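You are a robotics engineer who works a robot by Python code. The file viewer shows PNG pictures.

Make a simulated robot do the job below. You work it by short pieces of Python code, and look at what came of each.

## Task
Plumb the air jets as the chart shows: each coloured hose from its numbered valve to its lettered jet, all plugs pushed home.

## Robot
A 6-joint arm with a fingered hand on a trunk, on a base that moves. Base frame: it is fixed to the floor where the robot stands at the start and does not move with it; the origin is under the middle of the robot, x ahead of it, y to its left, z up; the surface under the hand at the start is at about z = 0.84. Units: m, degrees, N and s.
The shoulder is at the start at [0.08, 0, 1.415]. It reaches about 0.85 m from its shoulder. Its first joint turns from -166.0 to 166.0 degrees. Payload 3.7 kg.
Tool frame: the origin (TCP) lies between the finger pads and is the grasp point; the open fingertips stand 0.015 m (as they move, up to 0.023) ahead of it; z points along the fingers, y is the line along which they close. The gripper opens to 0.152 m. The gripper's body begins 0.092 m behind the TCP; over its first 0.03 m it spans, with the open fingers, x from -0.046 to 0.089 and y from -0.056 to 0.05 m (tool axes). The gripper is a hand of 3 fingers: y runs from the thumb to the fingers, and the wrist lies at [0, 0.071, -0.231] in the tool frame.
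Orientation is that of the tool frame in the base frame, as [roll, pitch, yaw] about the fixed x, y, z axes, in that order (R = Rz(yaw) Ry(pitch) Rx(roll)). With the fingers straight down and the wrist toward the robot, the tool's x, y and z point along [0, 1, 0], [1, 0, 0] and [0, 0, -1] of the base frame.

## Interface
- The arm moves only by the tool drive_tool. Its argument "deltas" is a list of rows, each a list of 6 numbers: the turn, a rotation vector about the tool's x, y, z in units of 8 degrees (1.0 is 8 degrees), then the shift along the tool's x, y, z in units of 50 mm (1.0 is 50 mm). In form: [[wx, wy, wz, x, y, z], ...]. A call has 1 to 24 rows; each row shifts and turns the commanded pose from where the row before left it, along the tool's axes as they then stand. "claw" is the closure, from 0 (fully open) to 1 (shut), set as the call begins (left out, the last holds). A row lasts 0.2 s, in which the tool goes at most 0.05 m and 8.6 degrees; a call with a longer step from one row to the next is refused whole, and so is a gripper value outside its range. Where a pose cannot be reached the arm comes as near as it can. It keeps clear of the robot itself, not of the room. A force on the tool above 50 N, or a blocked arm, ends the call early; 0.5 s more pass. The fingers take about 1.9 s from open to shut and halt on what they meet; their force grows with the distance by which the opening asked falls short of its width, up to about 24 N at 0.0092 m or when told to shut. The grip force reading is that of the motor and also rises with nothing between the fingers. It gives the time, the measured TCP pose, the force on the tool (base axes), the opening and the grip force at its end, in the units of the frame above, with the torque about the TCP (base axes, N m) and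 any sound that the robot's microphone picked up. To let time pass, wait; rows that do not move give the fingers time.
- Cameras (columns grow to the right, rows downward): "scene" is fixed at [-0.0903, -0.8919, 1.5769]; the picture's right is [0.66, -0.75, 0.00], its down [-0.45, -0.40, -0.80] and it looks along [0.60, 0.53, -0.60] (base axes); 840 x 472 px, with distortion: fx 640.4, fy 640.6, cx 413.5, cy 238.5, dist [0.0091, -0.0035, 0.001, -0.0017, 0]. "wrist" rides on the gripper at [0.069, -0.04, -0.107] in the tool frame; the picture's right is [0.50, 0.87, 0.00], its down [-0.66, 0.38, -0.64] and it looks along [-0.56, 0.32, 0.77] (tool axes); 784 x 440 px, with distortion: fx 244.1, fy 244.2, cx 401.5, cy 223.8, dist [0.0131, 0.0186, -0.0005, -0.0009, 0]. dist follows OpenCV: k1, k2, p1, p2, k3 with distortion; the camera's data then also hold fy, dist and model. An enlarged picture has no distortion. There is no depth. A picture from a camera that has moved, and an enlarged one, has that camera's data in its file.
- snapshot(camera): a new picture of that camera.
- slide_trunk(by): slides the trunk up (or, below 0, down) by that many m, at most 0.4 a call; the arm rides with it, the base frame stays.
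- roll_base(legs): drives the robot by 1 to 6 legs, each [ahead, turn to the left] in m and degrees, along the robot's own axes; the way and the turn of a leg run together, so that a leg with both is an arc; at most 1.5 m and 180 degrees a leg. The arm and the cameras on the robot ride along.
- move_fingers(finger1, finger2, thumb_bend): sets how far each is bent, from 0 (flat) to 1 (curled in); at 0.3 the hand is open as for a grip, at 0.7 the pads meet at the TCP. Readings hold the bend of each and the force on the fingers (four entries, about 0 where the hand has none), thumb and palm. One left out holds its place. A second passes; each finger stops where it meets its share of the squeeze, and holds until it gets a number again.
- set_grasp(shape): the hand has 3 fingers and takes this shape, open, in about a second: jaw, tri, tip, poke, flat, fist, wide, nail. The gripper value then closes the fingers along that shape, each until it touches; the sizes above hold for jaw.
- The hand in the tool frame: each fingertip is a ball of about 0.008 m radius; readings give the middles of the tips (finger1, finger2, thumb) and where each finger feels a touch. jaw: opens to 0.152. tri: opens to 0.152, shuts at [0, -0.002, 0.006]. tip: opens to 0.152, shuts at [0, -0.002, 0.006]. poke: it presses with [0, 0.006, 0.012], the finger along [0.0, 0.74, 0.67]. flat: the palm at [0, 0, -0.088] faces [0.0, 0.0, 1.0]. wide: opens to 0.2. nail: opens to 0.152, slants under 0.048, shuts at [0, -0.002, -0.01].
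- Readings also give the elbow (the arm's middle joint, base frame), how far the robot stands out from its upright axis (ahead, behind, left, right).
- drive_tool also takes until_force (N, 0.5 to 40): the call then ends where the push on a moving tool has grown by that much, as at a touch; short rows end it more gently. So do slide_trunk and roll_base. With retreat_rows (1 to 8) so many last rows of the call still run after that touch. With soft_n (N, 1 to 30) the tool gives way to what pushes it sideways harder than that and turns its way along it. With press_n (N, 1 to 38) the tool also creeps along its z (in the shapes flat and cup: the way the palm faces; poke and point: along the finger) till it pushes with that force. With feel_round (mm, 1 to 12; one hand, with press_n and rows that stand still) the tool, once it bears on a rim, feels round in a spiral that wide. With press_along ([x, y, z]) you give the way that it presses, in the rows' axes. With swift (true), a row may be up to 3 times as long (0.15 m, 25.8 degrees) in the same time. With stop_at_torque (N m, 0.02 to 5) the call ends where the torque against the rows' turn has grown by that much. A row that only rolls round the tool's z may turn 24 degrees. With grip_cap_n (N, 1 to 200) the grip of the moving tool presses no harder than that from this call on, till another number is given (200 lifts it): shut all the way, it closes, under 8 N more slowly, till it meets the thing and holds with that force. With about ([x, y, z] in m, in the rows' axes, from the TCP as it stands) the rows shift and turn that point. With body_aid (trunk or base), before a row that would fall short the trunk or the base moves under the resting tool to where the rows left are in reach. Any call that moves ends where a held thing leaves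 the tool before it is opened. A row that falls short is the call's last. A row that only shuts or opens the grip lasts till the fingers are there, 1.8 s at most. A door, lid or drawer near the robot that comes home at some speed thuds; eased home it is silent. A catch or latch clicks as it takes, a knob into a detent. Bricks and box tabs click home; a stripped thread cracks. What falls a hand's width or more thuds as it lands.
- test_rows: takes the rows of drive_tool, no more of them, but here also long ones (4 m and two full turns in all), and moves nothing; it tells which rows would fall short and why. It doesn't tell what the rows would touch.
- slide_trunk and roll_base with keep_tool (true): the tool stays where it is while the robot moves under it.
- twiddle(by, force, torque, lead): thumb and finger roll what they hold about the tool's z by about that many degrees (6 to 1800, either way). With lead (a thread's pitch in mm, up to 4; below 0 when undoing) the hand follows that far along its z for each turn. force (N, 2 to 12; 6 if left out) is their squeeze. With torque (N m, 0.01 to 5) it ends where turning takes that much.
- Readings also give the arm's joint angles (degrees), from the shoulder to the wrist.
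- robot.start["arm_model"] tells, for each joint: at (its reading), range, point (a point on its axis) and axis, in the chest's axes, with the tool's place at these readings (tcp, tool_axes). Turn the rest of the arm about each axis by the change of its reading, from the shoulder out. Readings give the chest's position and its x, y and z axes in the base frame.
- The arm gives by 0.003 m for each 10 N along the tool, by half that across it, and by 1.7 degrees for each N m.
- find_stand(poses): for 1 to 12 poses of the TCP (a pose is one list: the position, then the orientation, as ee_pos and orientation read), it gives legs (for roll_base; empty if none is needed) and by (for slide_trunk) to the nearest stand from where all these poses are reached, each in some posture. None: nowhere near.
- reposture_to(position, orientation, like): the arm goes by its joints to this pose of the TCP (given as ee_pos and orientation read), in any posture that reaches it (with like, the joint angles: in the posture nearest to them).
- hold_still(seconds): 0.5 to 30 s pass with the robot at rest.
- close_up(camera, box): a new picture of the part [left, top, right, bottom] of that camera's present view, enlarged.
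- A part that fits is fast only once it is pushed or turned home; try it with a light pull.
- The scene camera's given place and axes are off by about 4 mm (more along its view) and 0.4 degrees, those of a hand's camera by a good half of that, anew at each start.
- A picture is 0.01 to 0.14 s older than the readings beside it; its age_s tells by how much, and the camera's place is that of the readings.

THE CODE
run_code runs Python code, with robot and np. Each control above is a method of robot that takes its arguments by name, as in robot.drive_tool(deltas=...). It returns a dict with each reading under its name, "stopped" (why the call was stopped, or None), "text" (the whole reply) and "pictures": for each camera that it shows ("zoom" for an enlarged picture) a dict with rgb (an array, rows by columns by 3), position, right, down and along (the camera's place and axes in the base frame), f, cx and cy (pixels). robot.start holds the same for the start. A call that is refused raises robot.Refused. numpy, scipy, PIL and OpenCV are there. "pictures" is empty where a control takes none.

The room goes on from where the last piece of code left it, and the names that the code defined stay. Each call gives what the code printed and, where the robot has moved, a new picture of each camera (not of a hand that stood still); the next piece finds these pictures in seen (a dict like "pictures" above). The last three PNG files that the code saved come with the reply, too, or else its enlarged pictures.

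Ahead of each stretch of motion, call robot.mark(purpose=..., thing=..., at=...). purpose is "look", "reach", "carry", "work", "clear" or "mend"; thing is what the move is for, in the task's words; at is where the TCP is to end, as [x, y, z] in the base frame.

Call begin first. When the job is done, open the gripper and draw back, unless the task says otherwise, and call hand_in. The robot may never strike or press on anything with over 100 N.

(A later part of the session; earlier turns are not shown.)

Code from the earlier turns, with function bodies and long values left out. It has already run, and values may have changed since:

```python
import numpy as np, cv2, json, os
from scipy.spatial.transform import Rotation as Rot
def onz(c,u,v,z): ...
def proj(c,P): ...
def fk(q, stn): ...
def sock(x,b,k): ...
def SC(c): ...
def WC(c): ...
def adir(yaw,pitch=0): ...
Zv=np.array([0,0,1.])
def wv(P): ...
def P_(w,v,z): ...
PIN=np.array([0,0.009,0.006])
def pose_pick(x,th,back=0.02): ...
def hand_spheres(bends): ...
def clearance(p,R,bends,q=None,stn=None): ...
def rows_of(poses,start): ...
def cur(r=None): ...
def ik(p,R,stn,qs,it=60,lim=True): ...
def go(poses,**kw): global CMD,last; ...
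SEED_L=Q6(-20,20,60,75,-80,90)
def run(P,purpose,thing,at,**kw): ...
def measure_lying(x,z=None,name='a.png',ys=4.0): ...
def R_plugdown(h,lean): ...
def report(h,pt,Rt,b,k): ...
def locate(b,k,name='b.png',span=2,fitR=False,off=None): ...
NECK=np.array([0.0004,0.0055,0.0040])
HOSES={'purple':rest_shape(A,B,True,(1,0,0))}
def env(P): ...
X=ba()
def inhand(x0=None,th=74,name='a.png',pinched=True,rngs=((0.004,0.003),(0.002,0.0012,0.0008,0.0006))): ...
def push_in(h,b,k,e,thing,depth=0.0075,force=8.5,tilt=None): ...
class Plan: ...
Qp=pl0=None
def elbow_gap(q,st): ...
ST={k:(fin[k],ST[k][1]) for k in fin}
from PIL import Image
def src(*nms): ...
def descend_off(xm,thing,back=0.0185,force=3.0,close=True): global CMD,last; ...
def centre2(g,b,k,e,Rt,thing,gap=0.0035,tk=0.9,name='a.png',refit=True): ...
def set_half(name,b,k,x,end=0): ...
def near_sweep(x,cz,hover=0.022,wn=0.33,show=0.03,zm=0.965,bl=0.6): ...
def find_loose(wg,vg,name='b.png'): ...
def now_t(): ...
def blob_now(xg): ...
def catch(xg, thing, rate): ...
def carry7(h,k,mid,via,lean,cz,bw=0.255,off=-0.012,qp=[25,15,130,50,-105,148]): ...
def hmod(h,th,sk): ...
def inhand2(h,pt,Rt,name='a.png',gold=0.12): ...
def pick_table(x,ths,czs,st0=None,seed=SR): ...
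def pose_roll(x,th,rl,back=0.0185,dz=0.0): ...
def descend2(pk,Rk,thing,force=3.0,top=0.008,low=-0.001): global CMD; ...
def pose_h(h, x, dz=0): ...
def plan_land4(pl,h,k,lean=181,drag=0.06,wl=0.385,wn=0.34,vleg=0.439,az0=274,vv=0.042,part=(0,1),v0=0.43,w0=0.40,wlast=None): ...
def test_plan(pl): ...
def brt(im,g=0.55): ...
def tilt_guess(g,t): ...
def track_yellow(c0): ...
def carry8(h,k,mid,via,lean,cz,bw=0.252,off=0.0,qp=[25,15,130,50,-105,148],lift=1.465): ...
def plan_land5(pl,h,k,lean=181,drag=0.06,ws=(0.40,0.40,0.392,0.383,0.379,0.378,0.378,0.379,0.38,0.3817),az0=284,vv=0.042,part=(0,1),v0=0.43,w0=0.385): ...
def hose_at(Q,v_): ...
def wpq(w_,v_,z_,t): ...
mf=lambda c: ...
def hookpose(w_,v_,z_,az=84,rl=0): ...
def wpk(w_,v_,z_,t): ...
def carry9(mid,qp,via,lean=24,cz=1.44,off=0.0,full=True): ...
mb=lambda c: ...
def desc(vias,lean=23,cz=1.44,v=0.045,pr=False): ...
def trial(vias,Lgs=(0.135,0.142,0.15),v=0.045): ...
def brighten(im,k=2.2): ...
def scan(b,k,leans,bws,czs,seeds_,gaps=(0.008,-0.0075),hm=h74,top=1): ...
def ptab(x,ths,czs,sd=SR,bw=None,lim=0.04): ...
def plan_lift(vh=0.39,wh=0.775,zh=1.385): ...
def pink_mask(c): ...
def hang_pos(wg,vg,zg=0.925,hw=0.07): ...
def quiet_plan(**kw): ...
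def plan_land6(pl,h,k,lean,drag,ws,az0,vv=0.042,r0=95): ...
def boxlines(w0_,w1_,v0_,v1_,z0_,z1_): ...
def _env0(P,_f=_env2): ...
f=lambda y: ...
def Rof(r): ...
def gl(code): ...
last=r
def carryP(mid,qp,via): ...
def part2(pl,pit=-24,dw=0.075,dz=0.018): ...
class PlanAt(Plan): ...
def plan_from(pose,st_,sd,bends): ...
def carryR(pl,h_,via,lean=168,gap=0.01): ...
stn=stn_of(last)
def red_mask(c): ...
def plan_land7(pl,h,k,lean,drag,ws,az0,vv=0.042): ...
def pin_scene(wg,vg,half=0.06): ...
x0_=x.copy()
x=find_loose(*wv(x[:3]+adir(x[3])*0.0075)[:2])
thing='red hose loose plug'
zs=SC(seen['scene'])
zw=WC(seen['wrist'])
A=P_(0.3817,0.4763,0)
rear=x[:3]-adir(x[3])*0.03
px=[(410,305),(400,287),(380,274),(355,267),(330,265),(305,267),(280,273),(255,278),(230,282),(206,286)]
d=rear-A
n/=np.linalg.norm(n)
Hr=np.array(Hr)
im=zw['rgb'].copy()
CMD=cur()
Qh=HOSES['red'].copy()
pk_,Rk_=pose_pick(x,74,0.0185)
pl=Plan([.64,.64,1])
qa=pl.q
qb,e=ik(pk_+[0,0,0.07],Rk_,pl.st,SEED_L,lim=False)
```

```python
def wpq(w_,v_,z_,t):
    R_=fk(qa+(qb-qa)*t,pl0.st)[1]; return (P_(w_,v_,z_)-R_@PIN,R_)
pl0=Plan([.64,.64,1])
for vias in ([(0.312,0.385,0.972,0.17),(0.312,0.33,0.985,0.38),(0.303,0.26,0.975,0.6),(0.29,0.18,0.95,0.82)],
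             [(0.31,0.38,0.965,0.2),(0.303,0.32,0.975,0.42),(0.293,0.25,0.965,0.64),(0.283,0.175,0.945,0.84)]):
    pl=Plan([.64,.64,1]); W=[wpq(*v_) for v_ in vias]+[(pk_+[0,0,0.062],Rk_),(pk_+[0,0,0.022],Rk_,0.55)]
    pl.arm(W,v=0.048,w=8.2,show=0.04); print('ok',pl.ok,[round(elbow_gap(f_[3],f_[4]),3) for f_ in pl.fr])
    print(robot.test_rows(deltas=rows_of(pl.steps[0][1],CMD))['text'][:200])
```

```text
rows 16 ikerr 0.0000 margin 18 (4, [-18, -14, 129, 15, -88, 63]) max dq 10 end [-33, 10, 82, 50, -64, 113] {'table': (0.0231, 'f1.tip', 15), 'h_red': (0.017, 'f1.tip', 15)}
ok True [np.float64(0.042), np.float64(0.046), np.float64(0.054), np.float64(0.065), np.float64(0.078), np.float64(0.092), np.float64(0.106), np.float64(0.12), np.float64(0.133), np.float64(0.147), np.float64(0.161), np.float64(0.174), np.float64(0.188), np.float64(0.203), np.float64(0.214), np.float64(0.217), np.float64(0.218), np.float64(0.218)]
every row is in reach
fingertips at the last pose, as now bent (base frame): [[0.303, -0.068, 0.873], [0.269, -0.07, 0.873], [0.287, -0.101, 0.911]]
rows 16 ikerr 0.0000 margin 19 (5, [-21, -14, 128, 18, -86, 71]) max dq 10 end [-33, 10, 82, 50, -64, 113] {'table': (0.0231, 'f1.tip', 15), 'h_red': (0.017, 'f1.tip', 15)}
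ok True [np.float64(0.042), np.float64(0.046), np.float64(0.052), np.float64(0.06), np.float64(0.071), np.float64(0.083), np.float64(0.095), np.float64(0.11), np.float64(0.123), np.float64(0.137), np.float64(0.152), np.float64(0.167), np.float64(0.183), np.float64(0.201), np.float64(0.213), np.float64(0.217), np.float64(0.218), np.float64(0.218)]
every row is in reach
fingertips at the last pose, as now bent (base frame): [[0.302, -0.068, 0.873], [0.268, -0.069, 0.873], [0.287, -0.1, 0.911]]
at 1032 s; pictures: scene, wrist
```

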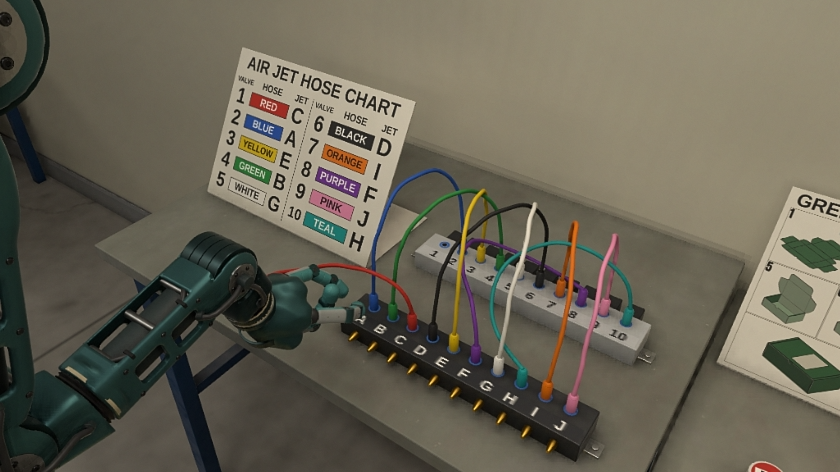

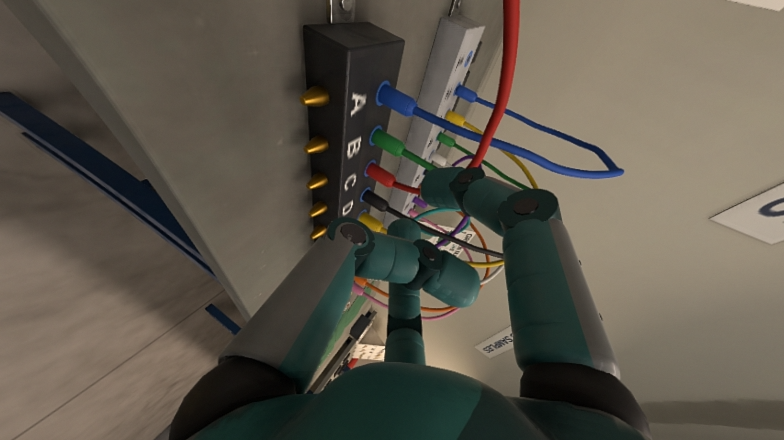

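```python
vias=[(0.312,0.385,0.972,0.17),(0.312,0.33,0.985,0.38),(0.303,0.26,0.975,0.6),(0.29,0.18,0.95,0.82)]
pl=Plan([.64,.64,1]); W=[wpq(*v_) for v_ in vias]+[(pk_+[0,0,0.062],Rk_),(pk_+[0,0,0.022],Rk_,0.55)]
pl.arm(W,v=0.048,w=8.2,show=0.04); assert pl.ok
r=run(pl.steps[0][1],'reach',thing,pk_)
if np.linalg.norm(cur()[0]-(pk_+[0,0,0.022]))<0.01:
    xm=measure_lying(x)
```

```text
rows 16 ikerr 0.0000 margin 18 (4, [-18, -14, 129, 15, -88, 63]) max dq 10 end [-33, 10, 82, 50, -64, 113] {'table': (0.0231, 'f1.tip', 15), 'h_red': (0.017, 'f1.tip', 15)}
  err mm [-1.9  2.   2.3] deg [-0.11  0.2   0.19]
stopped: None | time_s 1036.0 | ee_pos [0.2855, -0.0606, 0.8811] | force [-0.3, 0.2, -0.4] | wrist_torque [0.02, 0.0, 0.03] | bend [0.64, 0.64, 1.0] | finger forces [0.0, 0.1, 0.1, 0.1, 0.0, 0.0] | joint angles [-32.8, 10.0, 0.0, 82.7, 49.7, -64.0, 113.4] | chest position [-0.0718, -0.4133, 1.4353]
   extra: {"joints allow a turn about the tool's z of": [40.0, -110.0]}
plug [0.2791 0.082  0.8467] yaw 87.1 shift mm [-0.9 -1.8  0.1] [82] 0.050
at 1036 s; pictures: scene, wrist, a.png
```

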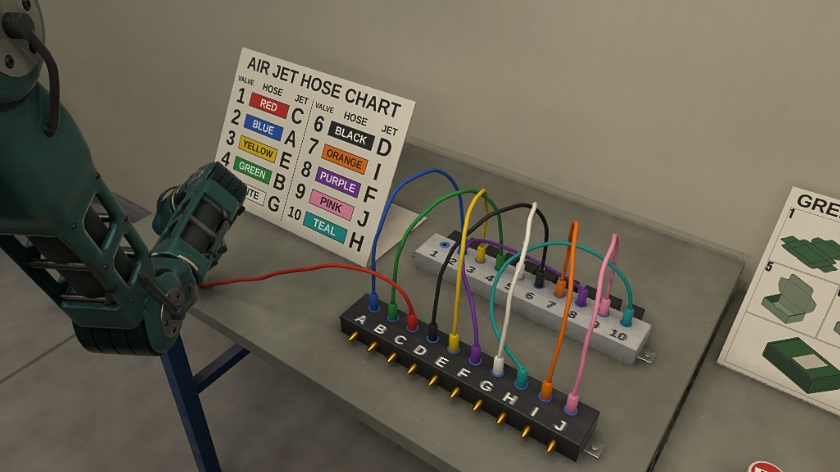

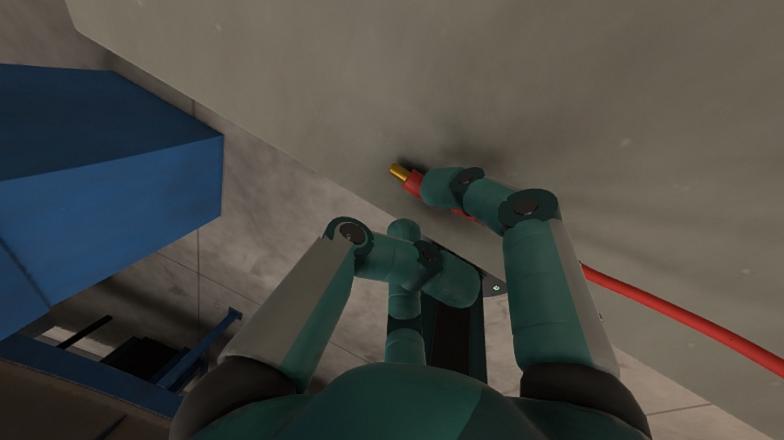

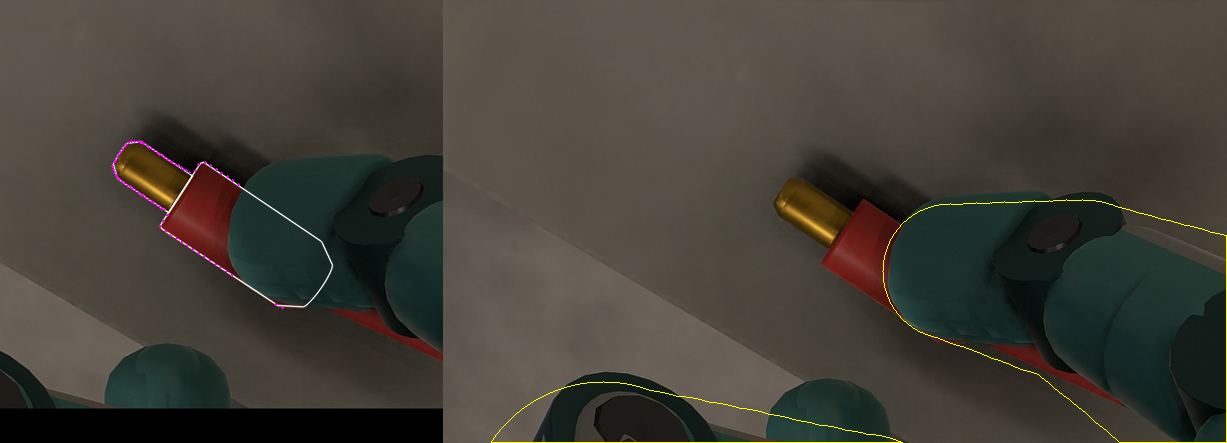

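```python
res_=descend_off(xm,thing)
print(res_ if not isinstance(res_,dict) else '')
print(last['bend'],last['finger forces'],last['force'])
```

```text
delta mm [  1.4   3.3 -24.5]
  err mm [-3.   1.5  7.8] deg [-0.11  0.2   0.19]
stopped: stopped in row 12: the held thing left the tool; the commanded pose is now the measured one | time_s 1039.4 | ee_pos [0.2862, -0.0643, 0.8594] | force [0.7, 0.1, 0.1] | wrist_torque [0.0, -0.03, 0.02] | bend [0.64, 0.63, 1.0] | finger forces [0.2, 0.1, 0.1, 0.0, 0.0, 0.0] | joint angles [-32.3, 10.4, 0.0, 77.3, 51.9, -61.2, 108.6] | chest position [-0.0718, -0.4134, 1.4353]
   extra: {'touch': [[0.0126, 0.0136, 0.0163], None, None], "joints allow a turn about the tool's z of": [40.0, -300.0], 'a touch in row 10; it went on from row 12': '', 'stopped in row 12': 'the held thing left the tool; the commanded pose is now the measured one'}
  err mm [ 0.3 -0.8 -0.4] deg [0. 0. 0.]
stopped: None | time_s 1039.9 | ee_pos [0.2865, -0.0651, 0.8597] | force [-0.5, 0.6, -0.1] | wrist_torque [-0.01, 0.0, 0.03] | bend [0.64, 0.64, 1.0] | finger forces [0.0, 0.0, 0.0, 0.1, 0.0, 0.0] | joint angles [-32.3, 10.3, 0.0, 77.5, 51.8, -61.3, 108.7] | chest position [-0.0718, -0.4134, 1.4353]
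   extra: {"joints allow a turn about the tool's z of": [40.0, -300.0]}
  above pick height mm 3.5 lateral [-0.4  0.2]
stopped: None | time_s 1041.1 | ee_pos [0.2865, -0.0651, 0.8596] | force [0.1, 0.8, -0.5] | bend [0.69, 0.69, 1.0] | finger forces [10.3, 10.3, 0.1, 0.0, 0.0, 0.1] | fingertips [[0.0111, 0.0052, 0.0036], [-0.0111, 0.0055, 0.0047], [0.0005, 0.0289, -0.0423]]
   extra: {'mean force': [-0.05, -0.08, 0.05], 'touch': [[0.0058, 0.0081, 0.0096], [-0.0058, 0.0072, 0.0102], None]}
None
[0.69, 0.69, 1.0] [10.3, 10.3, 0.1, 0.0, 0.0, 0.1] [0.1, 0.8, -0.5]
at 1041 s; pictures: scene, wrist
```

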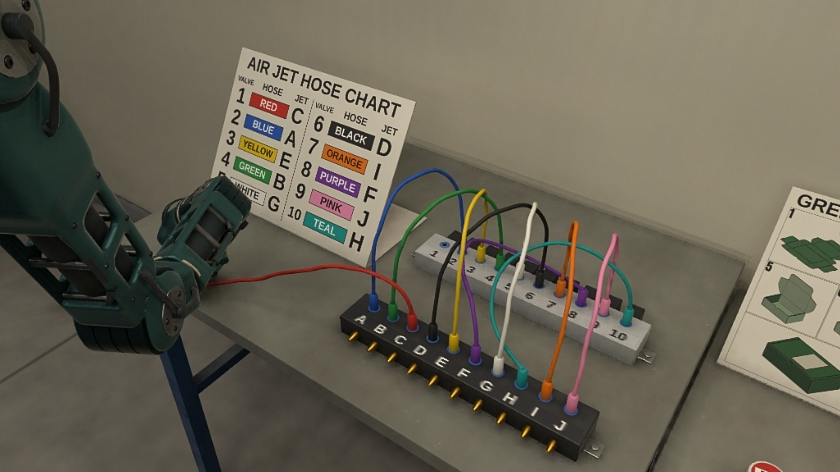

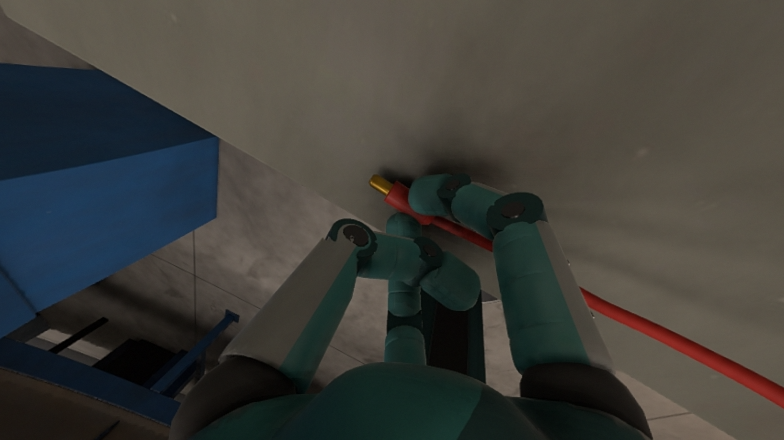

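```python
h_=inhand()
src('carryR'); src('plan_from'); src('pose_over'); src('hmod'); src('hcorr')
print(stn() if callable(stn) else stn)
```

```text
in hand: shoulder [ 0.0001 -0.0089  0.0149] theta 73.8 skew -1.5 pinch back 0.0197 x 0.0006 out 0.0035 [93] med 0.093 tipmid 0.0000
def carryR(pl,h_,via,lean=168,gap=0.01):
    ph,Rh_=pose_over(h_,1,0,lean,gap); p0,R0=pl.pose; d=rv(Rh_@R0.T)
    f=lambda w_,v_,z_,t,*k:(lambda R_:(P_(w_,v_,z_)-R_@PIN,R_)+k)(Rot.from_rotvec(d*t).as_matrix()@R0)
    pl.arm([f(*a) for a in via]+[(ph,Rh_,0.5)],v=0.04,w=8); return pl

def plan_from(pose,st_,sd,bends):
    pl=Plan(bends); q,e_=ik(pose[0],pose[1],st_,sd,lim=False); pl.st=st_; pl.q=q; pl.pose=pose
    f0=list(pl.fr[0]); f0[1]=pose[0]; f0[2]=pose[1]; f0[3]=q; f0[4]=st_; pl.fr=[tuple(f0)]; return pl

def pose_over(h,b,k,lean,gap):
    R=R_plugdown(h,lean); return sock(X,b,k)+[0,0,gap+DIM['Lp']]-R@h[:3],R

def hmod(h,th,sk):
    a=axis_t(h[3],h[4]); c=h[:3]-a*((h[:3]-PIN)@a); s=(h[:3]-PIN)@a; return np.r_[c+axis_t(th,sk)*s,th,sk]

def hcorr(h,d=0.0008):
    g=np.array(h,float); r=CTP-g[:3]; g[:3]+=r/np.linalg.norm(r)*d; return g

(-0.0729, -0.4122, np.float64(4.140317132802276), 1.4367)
at 1041 s; pictures: a.png
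```

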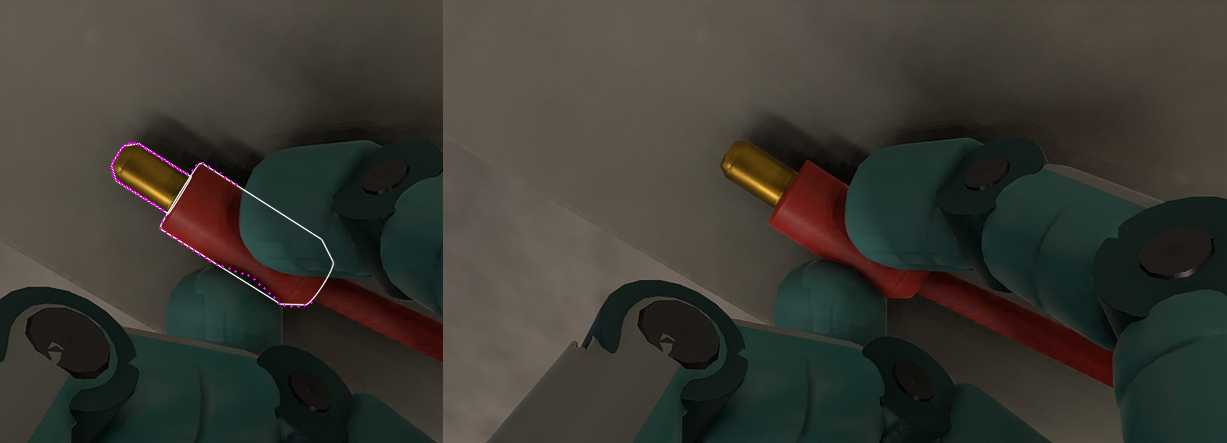

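```python
CMD=cur()
Qred=HOSES.pop('red')
import inspect
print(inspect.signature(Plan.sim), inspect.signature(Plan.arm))
via=[(0.283,0.106,0.872,0.02,0.6),(0.315,0.165,0.945,0.28),(0.405,0.28,0.985,0.67),(0.50,0.365,0.965,0.93),(0.56,0.395,0.935,1.0,0.8)]
pl=Plan([.69,.69,1]); carryR(pl,h_,via,lean=168,gap=0.01)
print('ok',pl.ok,'elbow %.3f'%min(elbow_gap(f_[3],f_[4]) for f_ in pl.fr))
print(robot.test_rows(deltas=rows_of(pl.steps[0][1],CMD)[:24])['text'][:300])
print(list(ST.keys()), list(HOSES.keys()))
```

```text
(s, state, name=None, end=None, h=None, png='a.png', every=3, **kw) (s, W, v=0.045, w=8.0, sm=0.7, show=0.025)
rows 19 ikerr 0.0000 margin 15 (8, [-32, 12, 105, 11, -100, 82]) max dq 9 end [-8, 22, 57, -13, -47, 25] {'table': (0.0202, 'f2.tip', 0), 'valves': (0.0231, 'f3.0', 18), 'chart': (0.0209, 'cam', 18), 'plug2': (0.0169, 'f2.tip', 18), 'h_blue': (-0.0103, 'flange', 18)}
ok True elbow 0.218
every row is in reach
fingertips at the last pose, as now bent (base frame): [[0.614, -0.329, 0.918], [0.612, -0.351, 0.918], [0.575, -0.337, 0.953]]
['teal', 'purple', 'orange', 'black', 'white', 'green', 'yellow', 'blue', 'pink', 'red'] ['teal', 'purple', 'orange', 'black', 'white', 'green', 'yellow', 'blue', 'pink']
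at 1041 s; pictures: scene, wrist
```

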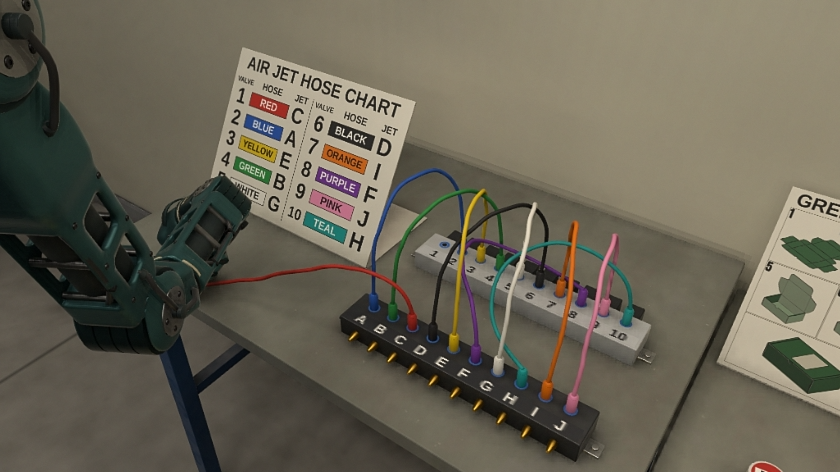

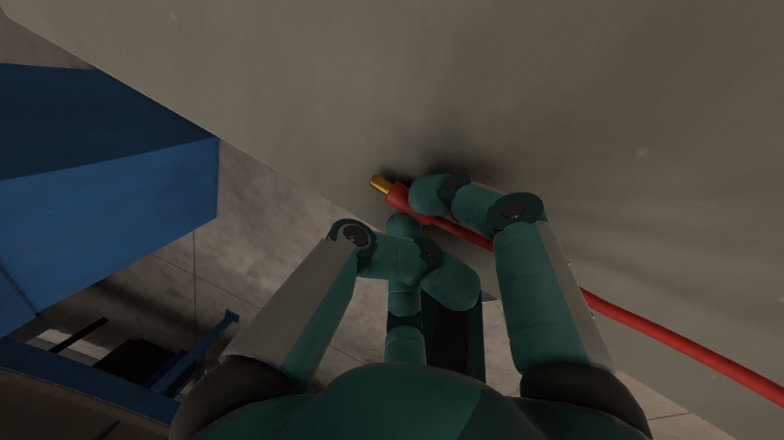

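```python
import copy
st_={k:v for k,v in ST.items() if k in ('red','blue','green')}
st_['red']=(Qred,(1,0))
out=pl.sim(st_,'red',1,h_,png='a.png',every=3)
print(type(out))
try:
    print(np.round(out['red'][0][::2],3))
except Exception as ex: print(ex)
```

```text
touches: {'green/red': (1.4, 5.8), 'red/f2.1': (1.8, 2.0), 'red/f2.0': (1.9, 2.6), 'blue/f2.1': (2.5, 2.7), 'red/f3.tip': (2.5, 3.1), 'blue/f2.0': (2.8, 3.0), 'red/flange': (3.3, 3.6), 'blue/flange': (3.3, 3.8), 'red/wrist': (3.6, 5.8), 'green/blue': (4.6, 4.8)} T 4.3 
<class 'dict'>
[0.382 0.865]
at 1041 s; pictures: a.png
```

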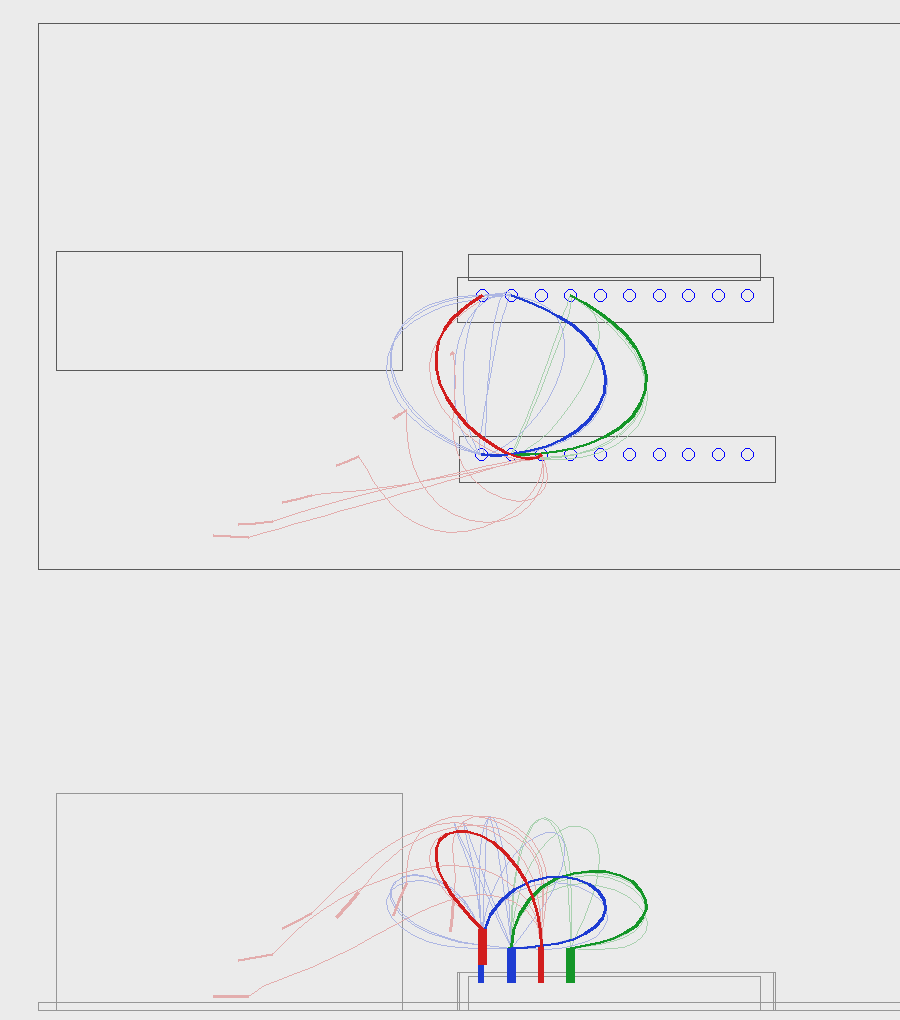

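```python
zs=SC(seen['scene'])
G=np.array([P_(w_,v_,z_) for w_ in np.arange(0.45,0.72,0.003) for v_ in (0.30,) for z_ in np.arange(0.84,1.13,0.003)])
d=env(G)['chart']; S_=G[np.abs(d)<0.002]
G2=np.array([P_(0.555,v_,z_) for v_ in np.arange(0.25,0.35,0.001) for z_ in np.arange(0.9,1.05,0.002)]); d2=env(G2)['chart']; print(wv(G2[d2<=0.0005]).max(0))
im=cv2.resize(zs['rgb'],None,fx=2,fy=2,interpolation=cv2.INTER_CUBIC)
for u,v_ in proj(zs,S_): cv2.circle(im,(int(u*2+0.5),int(v_*2+0.5)),1,(255,0,255),-1)
p_,R_=pl.steps[0][1][-1]; Sp,N=hand_spheres([.69,.69,1]); Pw=Sp[:,:3]@R_.T+p_
for Pq,r_,n_ in zip(Pw,Sp[:,3],N):
    u,v_=proj(zs,Pq[None])[0]; cv2.circle(im,(int(u*2),int(v_*2)),int(2*r_*640/((Pq-zs['position'])@zs['along'])),(0,255,255) if n_!='cam' else (255,255,0),1)
print([(n_,np.round(wv(Pq),3),r_) for Pq,r_,n_ in zip(Pw,Sp[:,3],N) if n_ in('cam','flange','wrist')])
Image.fromarray(im[100:800,400:1400]).save('a.png')
```

```text
[0.555 0.311 0.982]
[('flange', array([0.42 , 0.369, 0.978]), np.float64(0.042)), ('flange', array([0.394, 0.364, 1.012]), np.float64(0.042)), ('wrist', array([0.371, 0.36 , 1.046]), np.float64(0.048)), ('cam', array([0.465, 0.3  , 0.906]), np.float64(0.02)), ('cam', array([0.46 , 0.32 , 0.917]), np.float64(0.008))]
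at 1041 s; pictures: a.png
```

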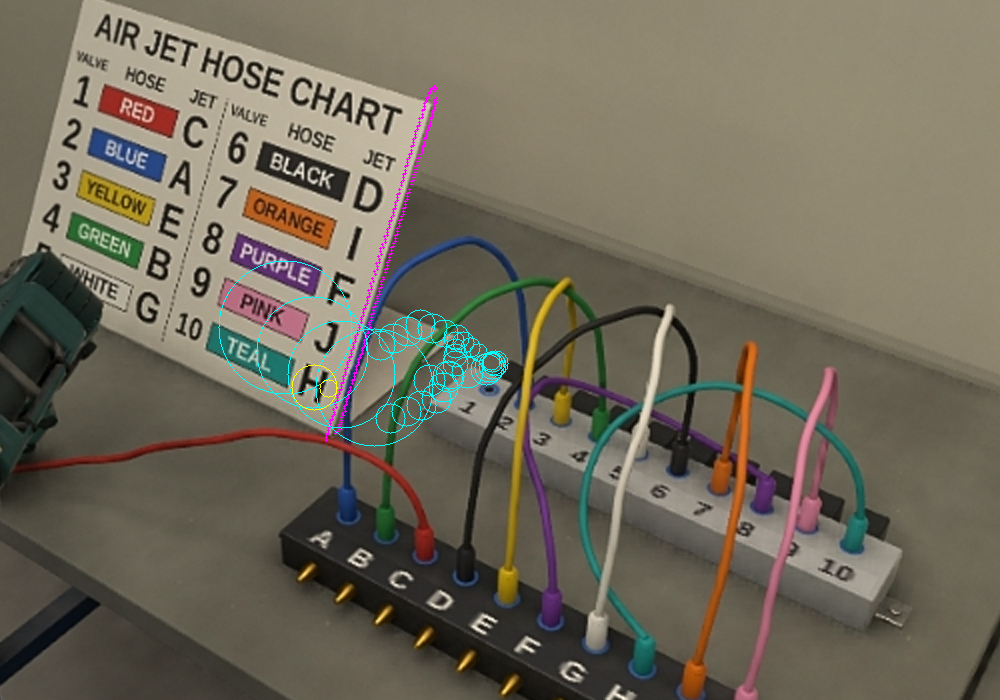

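```python
thing='red hose plug to valve 1'
P=pl.steps[0][1]
r=run(P,'carry',thing,P[-1][0])
g=inhand(h_)
pt,Rt=locate(1,0,span=0)
e1=report(g,pt,Rt,1,0)
```

```text
err mm [ 0.8  1.6 -0.5] deg [-0.22 -0.03 -0.06]
stopped: None | time_s 1045.3 | ee_pos [0.6085, -0.3383, 0.9127] | force [-0.8, -0.2, -0.2] | wrist_torque [-0.01, 0.03, 0.01] | bend [0.69, 0.69, 1.0] | finger forces [11.3, 11.1, 0.1, 0.0, 0.0, 0.0] | joint angles [-8.4, 22.1, 0.0, 56.1, -13.2, -46.2, 26.0] | chest position [-0.0717, -0.4134, 1.4353]
   extra: {'touch': [[0.0055, 0.0077, 0.0101], [-0.0056, 0.0074, 0.0098], None], "joints allow a turn about the tool's z of": [110.0, -70.0]}
in hand: shoulder [ 0.0001 -0.009   0.0148] theta 74.6 skew -1.4 pinch back 0.0197 x 0.0006 out 0.0038 [92] med 0.077 tipmid 0.0000
locate: n [40] med px 0.07 tool - reading mm (w,v,z) [-1.7 -0.1  1.8] deg [ 0.    0.02 -0.08] dR -0.00001
pin tip - socket (w,v,z) mm [-1.  -1.6 11.3] tilt (w,v) deg [-0.8 -0.1]
at 1045 s; pictures: scene, wrist, a.png, b.png
```

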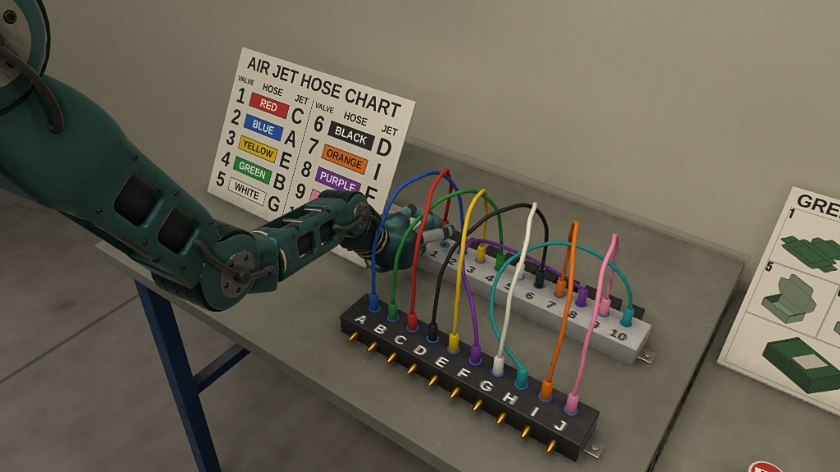

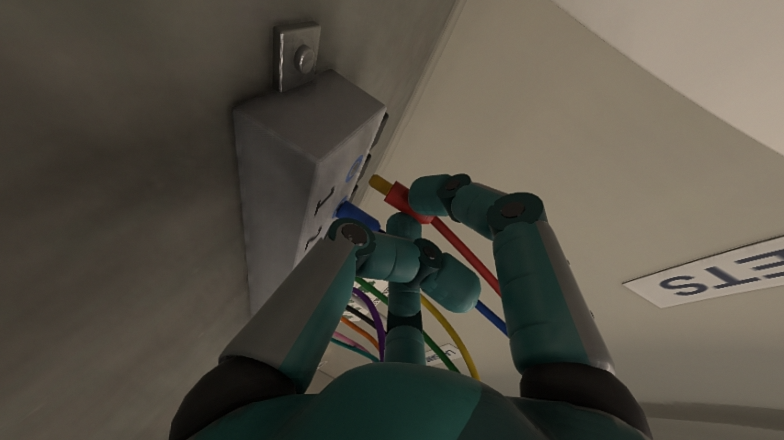

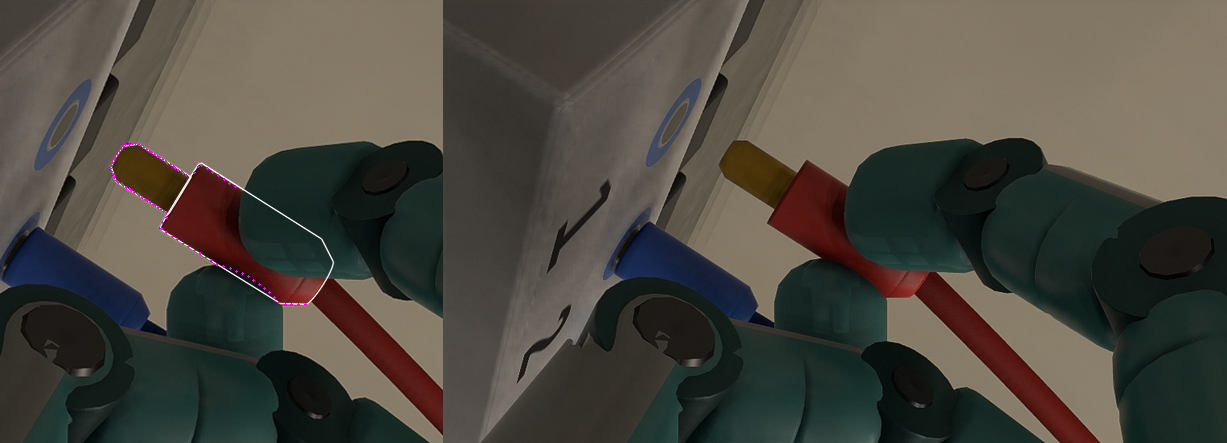

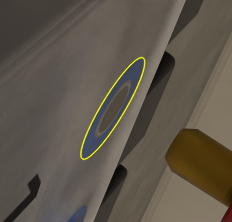

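```python
e,pt,Rt,_=centre2(g,1,0,e1,Rt,thing,gap=0.003,tk=0.8,refit=False)
g=inhand(g)
e1=report(g,pt,Rt,1,0)
try:
    g2=inhand2(g,pt,Rt,gold=0.3,name='c.png'); e2=report(g2,pt,Rt,1,0)
except Exception as ex: print(ex)
p0,R0=cur(); OFF=(pt-p0,Rt@R0.T)
```

```text
err mm [ 0.5  2.2 -0.7] deg [-0.21  0.07 -0.15]
stopped: None | time_s 1046.2 | ee_pos [0.6094, -0.3391, 0.9042] | force [0.2, -1.0, 0.6] | wrist_torque [0.0, -0.02, 0.01] | bend [0.69, 0.69, 1.0] | finger forces [11.4, 11.2, 0.0, 0.1, 0.1, 0.1] | joint angles [-8.1, 23.0, 0.0, 52.5, -13.6, -43.7, 26.5] | chest position [-0.0717, -0.4134, 1.4353]
   extra: {'touch': [[0.0058, 0.0079, 0.0101], [-0.0055, 0.0078, 0.0095], None], "joints allow a turn about the tool's z of": [100.0, -60.0]}
locate: n [34] med px 0.06 tool - reading mm (w,v,z) [-1.8  0.5  1.6] deg [0.04 0.02 0.02] dR -0.00001
pin tip - socket (w,v,z) mm [-0.4 -0.1  2.5] tilt (w,v) deg [-0.8 -0.1]
in hand: shoulder [ 0.0001 -0.009   0.0148] theta 74.6 skew -1.4 pinch back 0.0197 x 0.0006 out 0.0037 [92] med 0.069 tipmid 0.0000
pin tip - socket (w,v,z) mm [-0.4 -0.1  2.5] tilt (w,v) deg [-0.8 -0.1]
two views: shoulder [-0.    -0.009  0.015] theta 74.7 skew -1.0 x 0.0003 [93, 23] med 0.087
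pin tip - socket (w,v,z) mm [-0.2 -0.   2.5] tilt (w,v) deg [-0.8 -0.6]
at 1046 s; pictures: scene, wrist, b.png, a.png, c.png
```

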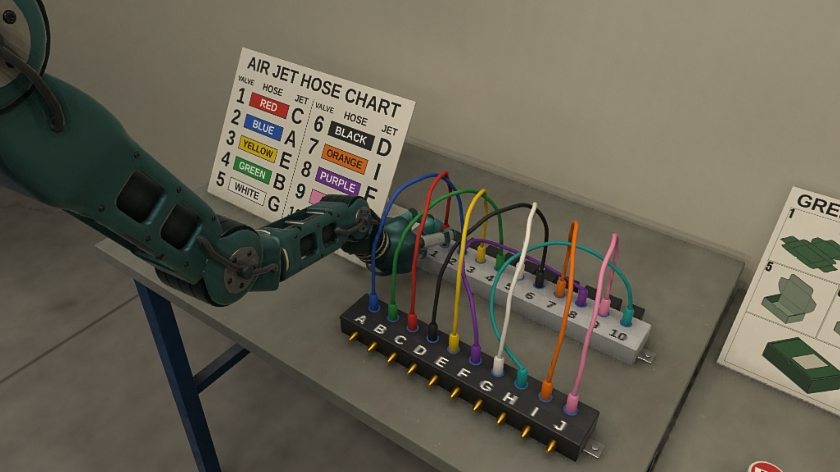

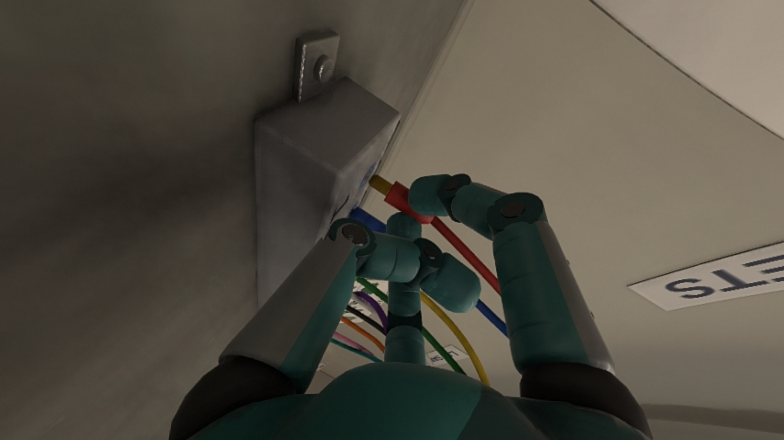

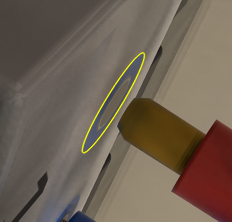

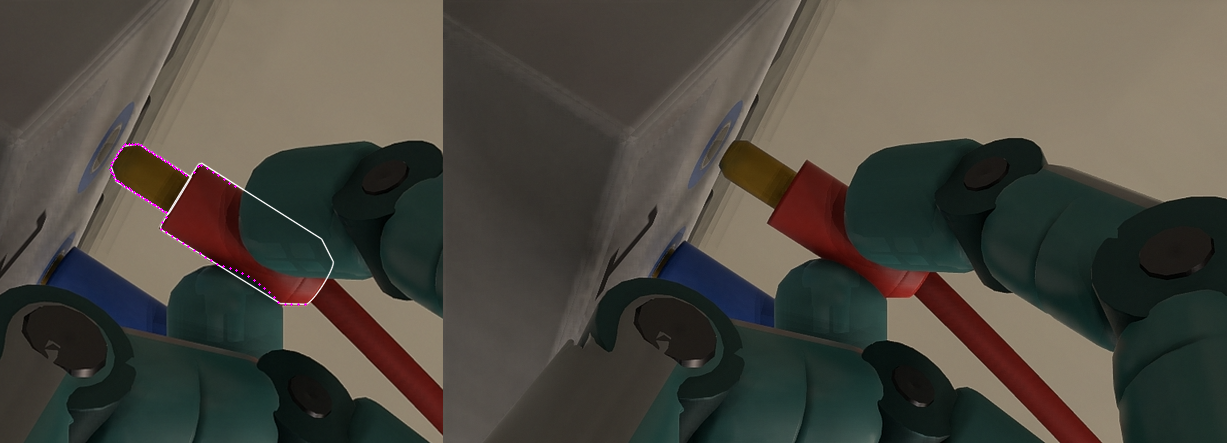

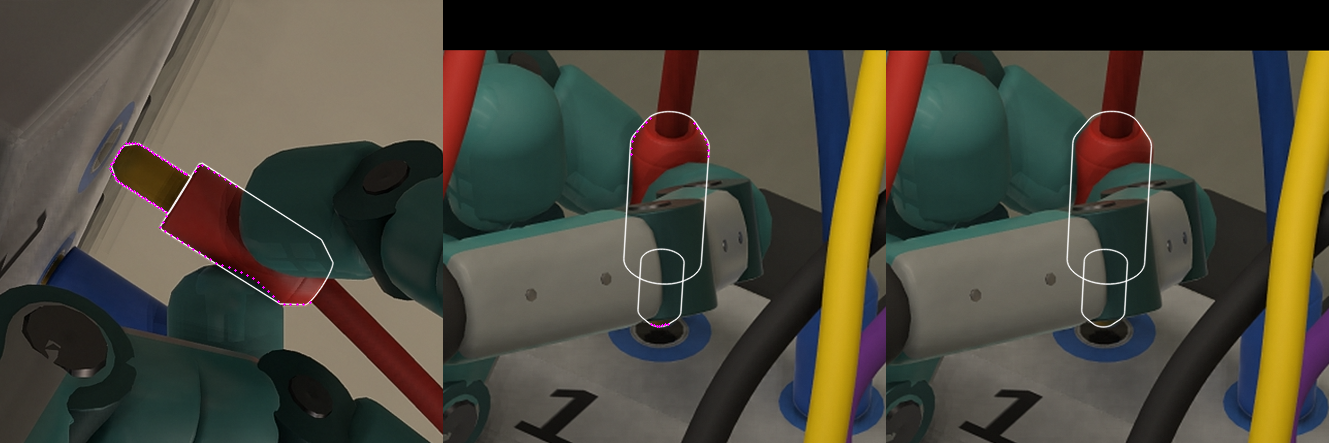

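```python
r=push_in(g2,1,0,0.5*(e1+e2),thing,depth=0.0095,force=7)
p1,R1=cur(); ptn=p1+OFF[0]; Rtn=OFF[1]@R1
e=report(g,ptn,Rtn,1,0)
g3=inhand(g)
print({k:(round(v[0],4),v[1]) for k,v in clearance(p1,R1,[.69,.69,1]).items() if v[0]<0.03})
```

```text
err mm [0.2 1.7 4.1] deg [-0.14 -0.14 -0.06]
stopped: None | time_s 1048.3 | ee_pos [0.6094, -0.3396, 0.897] | force [0.3, 0.2, 2.6] | wrist_torque [0.02, -0.04, -0.03] | bend [0.69, 0.69, 1.0] | finger forces [10.9, 11.2, 0.0, 0.0, 0.1, 0.0] | joint angles [-8.1, 24.2, 0.0, 48.2, -14.5, -40.4, 27.7] | chest position [-0.0728, -0.4132, 1.4378]
   extra: {'touch': [[0.0063, 0.0083, 0.0095], [-0.006, 0.0081, 0.0102], None], "joints allow a turn about the tool's z of": [80.0, -50.0]}
  went down mm 7.2 => depth about 4.7
pin tip - socket (w,v,z) mm [-0.3  0.4 -4.6] tilt (w,v) deg [-0.6 -0.2]
in hand: shoulder [-0.001  -0.0078  0.0164] theta 69.4 skew -4.8 pinch back 0.0194 x 0.0006 out 0.0039 [62] med 0.063 tipmid -0.0007
{'jets': (np.float64(0.0292), 'body'), 'valves': (np.float64(0.0127), 'f3.1'), 'coils': (np.float64(0.0288), 'f1.tip'), 'chart': (np.float64(0.0112), 'cam'), 'chartfoot': (np.float64(0.0297), 'cam'), 'plugA': (np.float64(0.027), 'body'), 'plug2': (np.float64(0.0105), 'f2.tip'), 'h_blue': (np.float64(-0.0097), 'flange')}
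at 1048 s; pictures: scene, wrist, a.png
```

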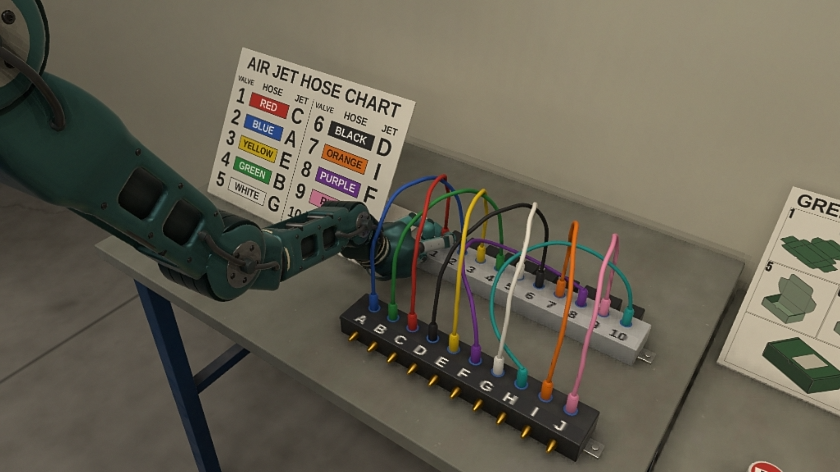

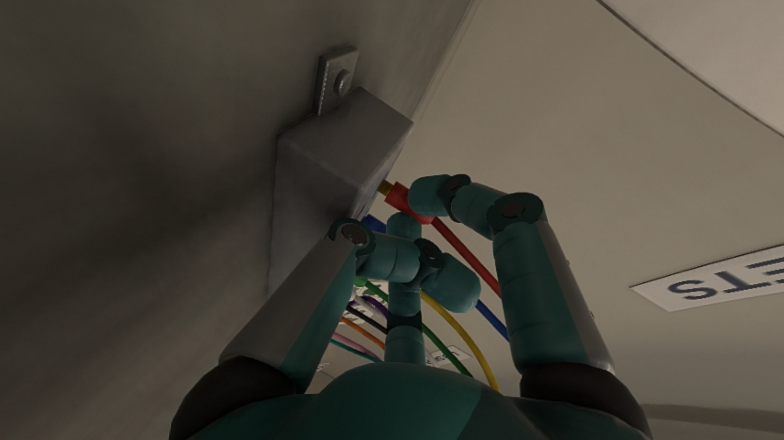

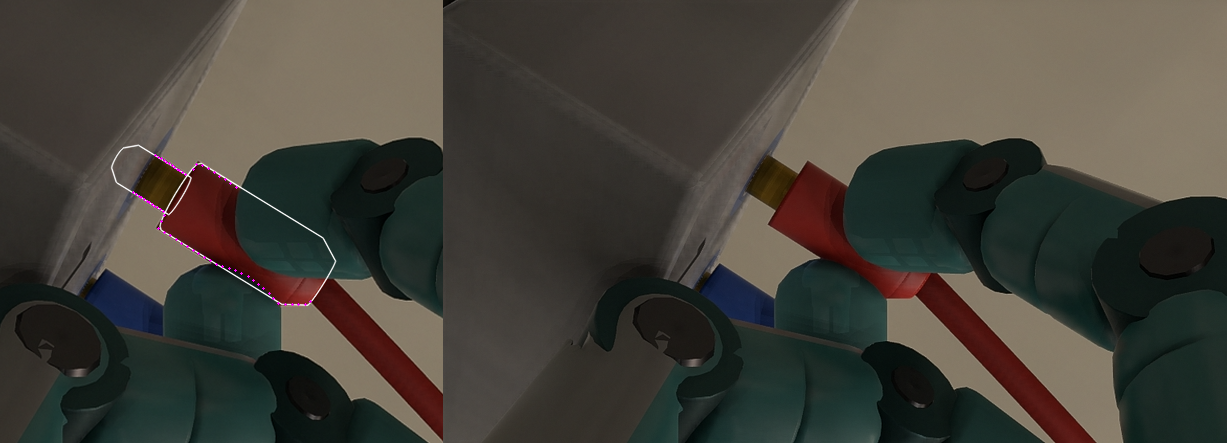

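```python
p,R=CMD
r=go([(p+[0,0,-0.0015],R),(p+[0,0,-0.0032],R)],until_force=5)
p1,R1=cur(); ptn=p1+OFF[0]; Rtn=OFF[1]@R1
e=report(g,ptn,Rtn,1,0)
g3=inhand(g)
print({k:(round(v[0],4),v[1]) for k,v in clearance(p1,R1,[.69,.69,1]).items() if v[0]<0.03})
Rn=R_plugdown(np.array([0,0,0,74,0.]),168); 
for zt in (0.0425,0.029):
    pn=sock(X,1,0)+[0,0,zt]-Rn@NECK; print(zt,{k:(round(v[0],4),v[1]) for k,v in clearance(pn,Rn,[.65,.65,1]).items() if v[0]<0.03})
```

```text
err mm [-1.   1.   4.5] deg [-0.17 -0.44  0.03]
stopped: None | time_s 1049.0 | ee_pos [0.6082, -0.3403, 0.8942] | force [0.1, 0.8, 6.1] | wrist_torque [0.01, -0.1, 0.02] | bend [0.69, 0.69, 1.0] | finger forces [10.3, 10.6, 0.0, 0.0, 0.1, 0.1] | joint angles [-8.1, 24.5, 0.0, 46.9, -14.9, -39.3, 28.1] | chest position [-0.0736, -0.413, 1.4369]
   extra: {'touch': [[0.0067, 0.0078, 0.0092], [-0.0061, 0.0079, 0.0089], None], "joints allow a turn about the tool's z of": [80.0, -40.0]}
pin tip - socket (w,v,z) mm [-1.5  1.  -7.4] tilt (w,v) deg [-0.3 -0.1]
in hand: shoulder [-0.0011 -0.0073  0.0165] theta 68.6 skew -5.2 pinch back 0.0190 x 0.0006 out 0.0038 [58] med 0.079 tipmid -0.0007
{'table': (np.float64(0.0269), 'cam'), 'jets': (np.float64(0.0257), 'body'), 'valves': (np.float64(0.0118), 'f3.1'), 'coils': (np.float64(0.0275), 'f1.tip'), 'chart': (np.float64(0.0107), 'cam'), 'chartfoot': (np.float64(0.0271), 'cam'), 'plugA': (np.float64(0.0244), 'body'), 'plug2': (np.float64(0.0109), 'f2.1'), 'h_blue': (np.float64(-0.0106), 'flange')}
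0.0425 {'valves': (np.float64(0.0207), 'f3.0'), 'chart': (np.float64(0.0163), 'cam'), 'plug2': (np.float64(0.0127), 'f2.tip'), 'h_blue': (np.float64(-0.0104), 'flange')}
0.029 {'valves': (np.float64(0.0115), 'f3.0'), 'chart': (np.float64(0.0096), 'cam'), 'plug2': (np.float64(0.0035), 'f2.tip'), 'h_blue': (np.float64(-0.0098), 'flange')}
at 1049 s; pictures: scene, wrist, a.png
```

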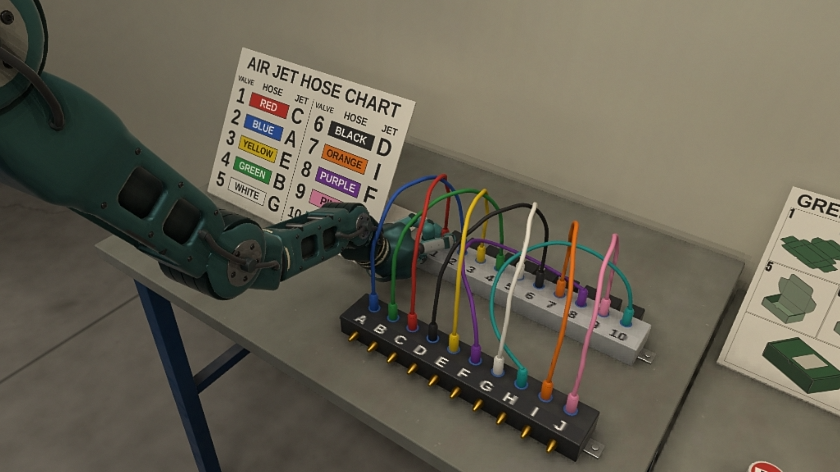

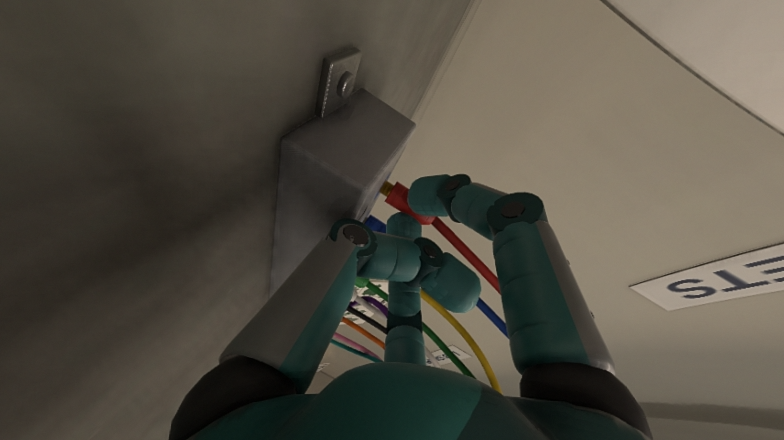

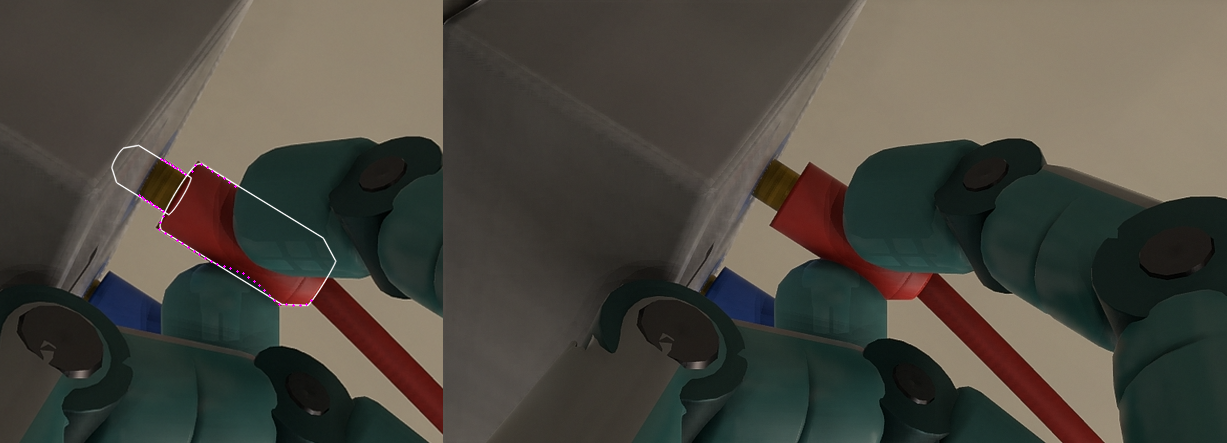

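```python
for ln in (164,168,171,174,177):
    Rn=R_plugdown(np.array([0,0,0,74,0.]),ln); Rl=Rot.from_rotvec(np.cross(Zv,-Rn[:,2])/np.linalg.norm(np.cross(Zv,-Rn[:,2]))*np.radians(1.6)).as_matrix()@Rn
    pn=sock(X,1,0)+[0,0,0.029]-Rl@NECK; print(ln,round(float(wv(Rl[:,2])[2]-wv(Rn[:,2])[2]),3),{k:(round(float(v[0]),4),v[1]) for k,v in clearance(pn,Rl,[.70,.70,1]).items() if v[0]<0.025})
```

```text
164 0.027 {'valves': (0.0095, 'f3.0'), 'chart': (0.0012, 'cam'), 'plug2': (0.0102, 'f2.tip'), 'h_blue': (0.0038, 'flange')}
168 0.027 {'valves': (0.0103, 'f3.0'), 'chart': (0.0075, 'cam'), 'plug2': (0.0089, 'f2.tip'), 'h_blue': (-0.0093, 'flange')}
171 0.027 {'valves': (0.0107, 'f3.0'), 'chart': (0.0123, 'cam'), 'plug2': (0.008, 'f2.tip'), 'h_green': (0.024, 'flange'), 'h_blue': (-0.0191, 'flange')}
174 0.027 {'valves': (0.0111, 'f3.0'), 'chart': (0.0177, 'cam'), 'plugA': (0.0239, 'flange'), 'plug2': (0.0069, 'f2.1'), 'h_green': (0.0142, 'flange'), 'h_blue': (-0.0288, 'flange')}
177 0.027 {'valves': (0.0112, 'f3.0'), 'chart': (0.0233, 'cam'), 'plugA': (0.0223, 'flange'), 'plug2': (0.0057, 'f2.1'), 'h_green': (0.0043, 'flange'), 'h_blue': (-0.0377, 'flange')}
at 1049 s; pictures: none, as the robot has not moved
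```

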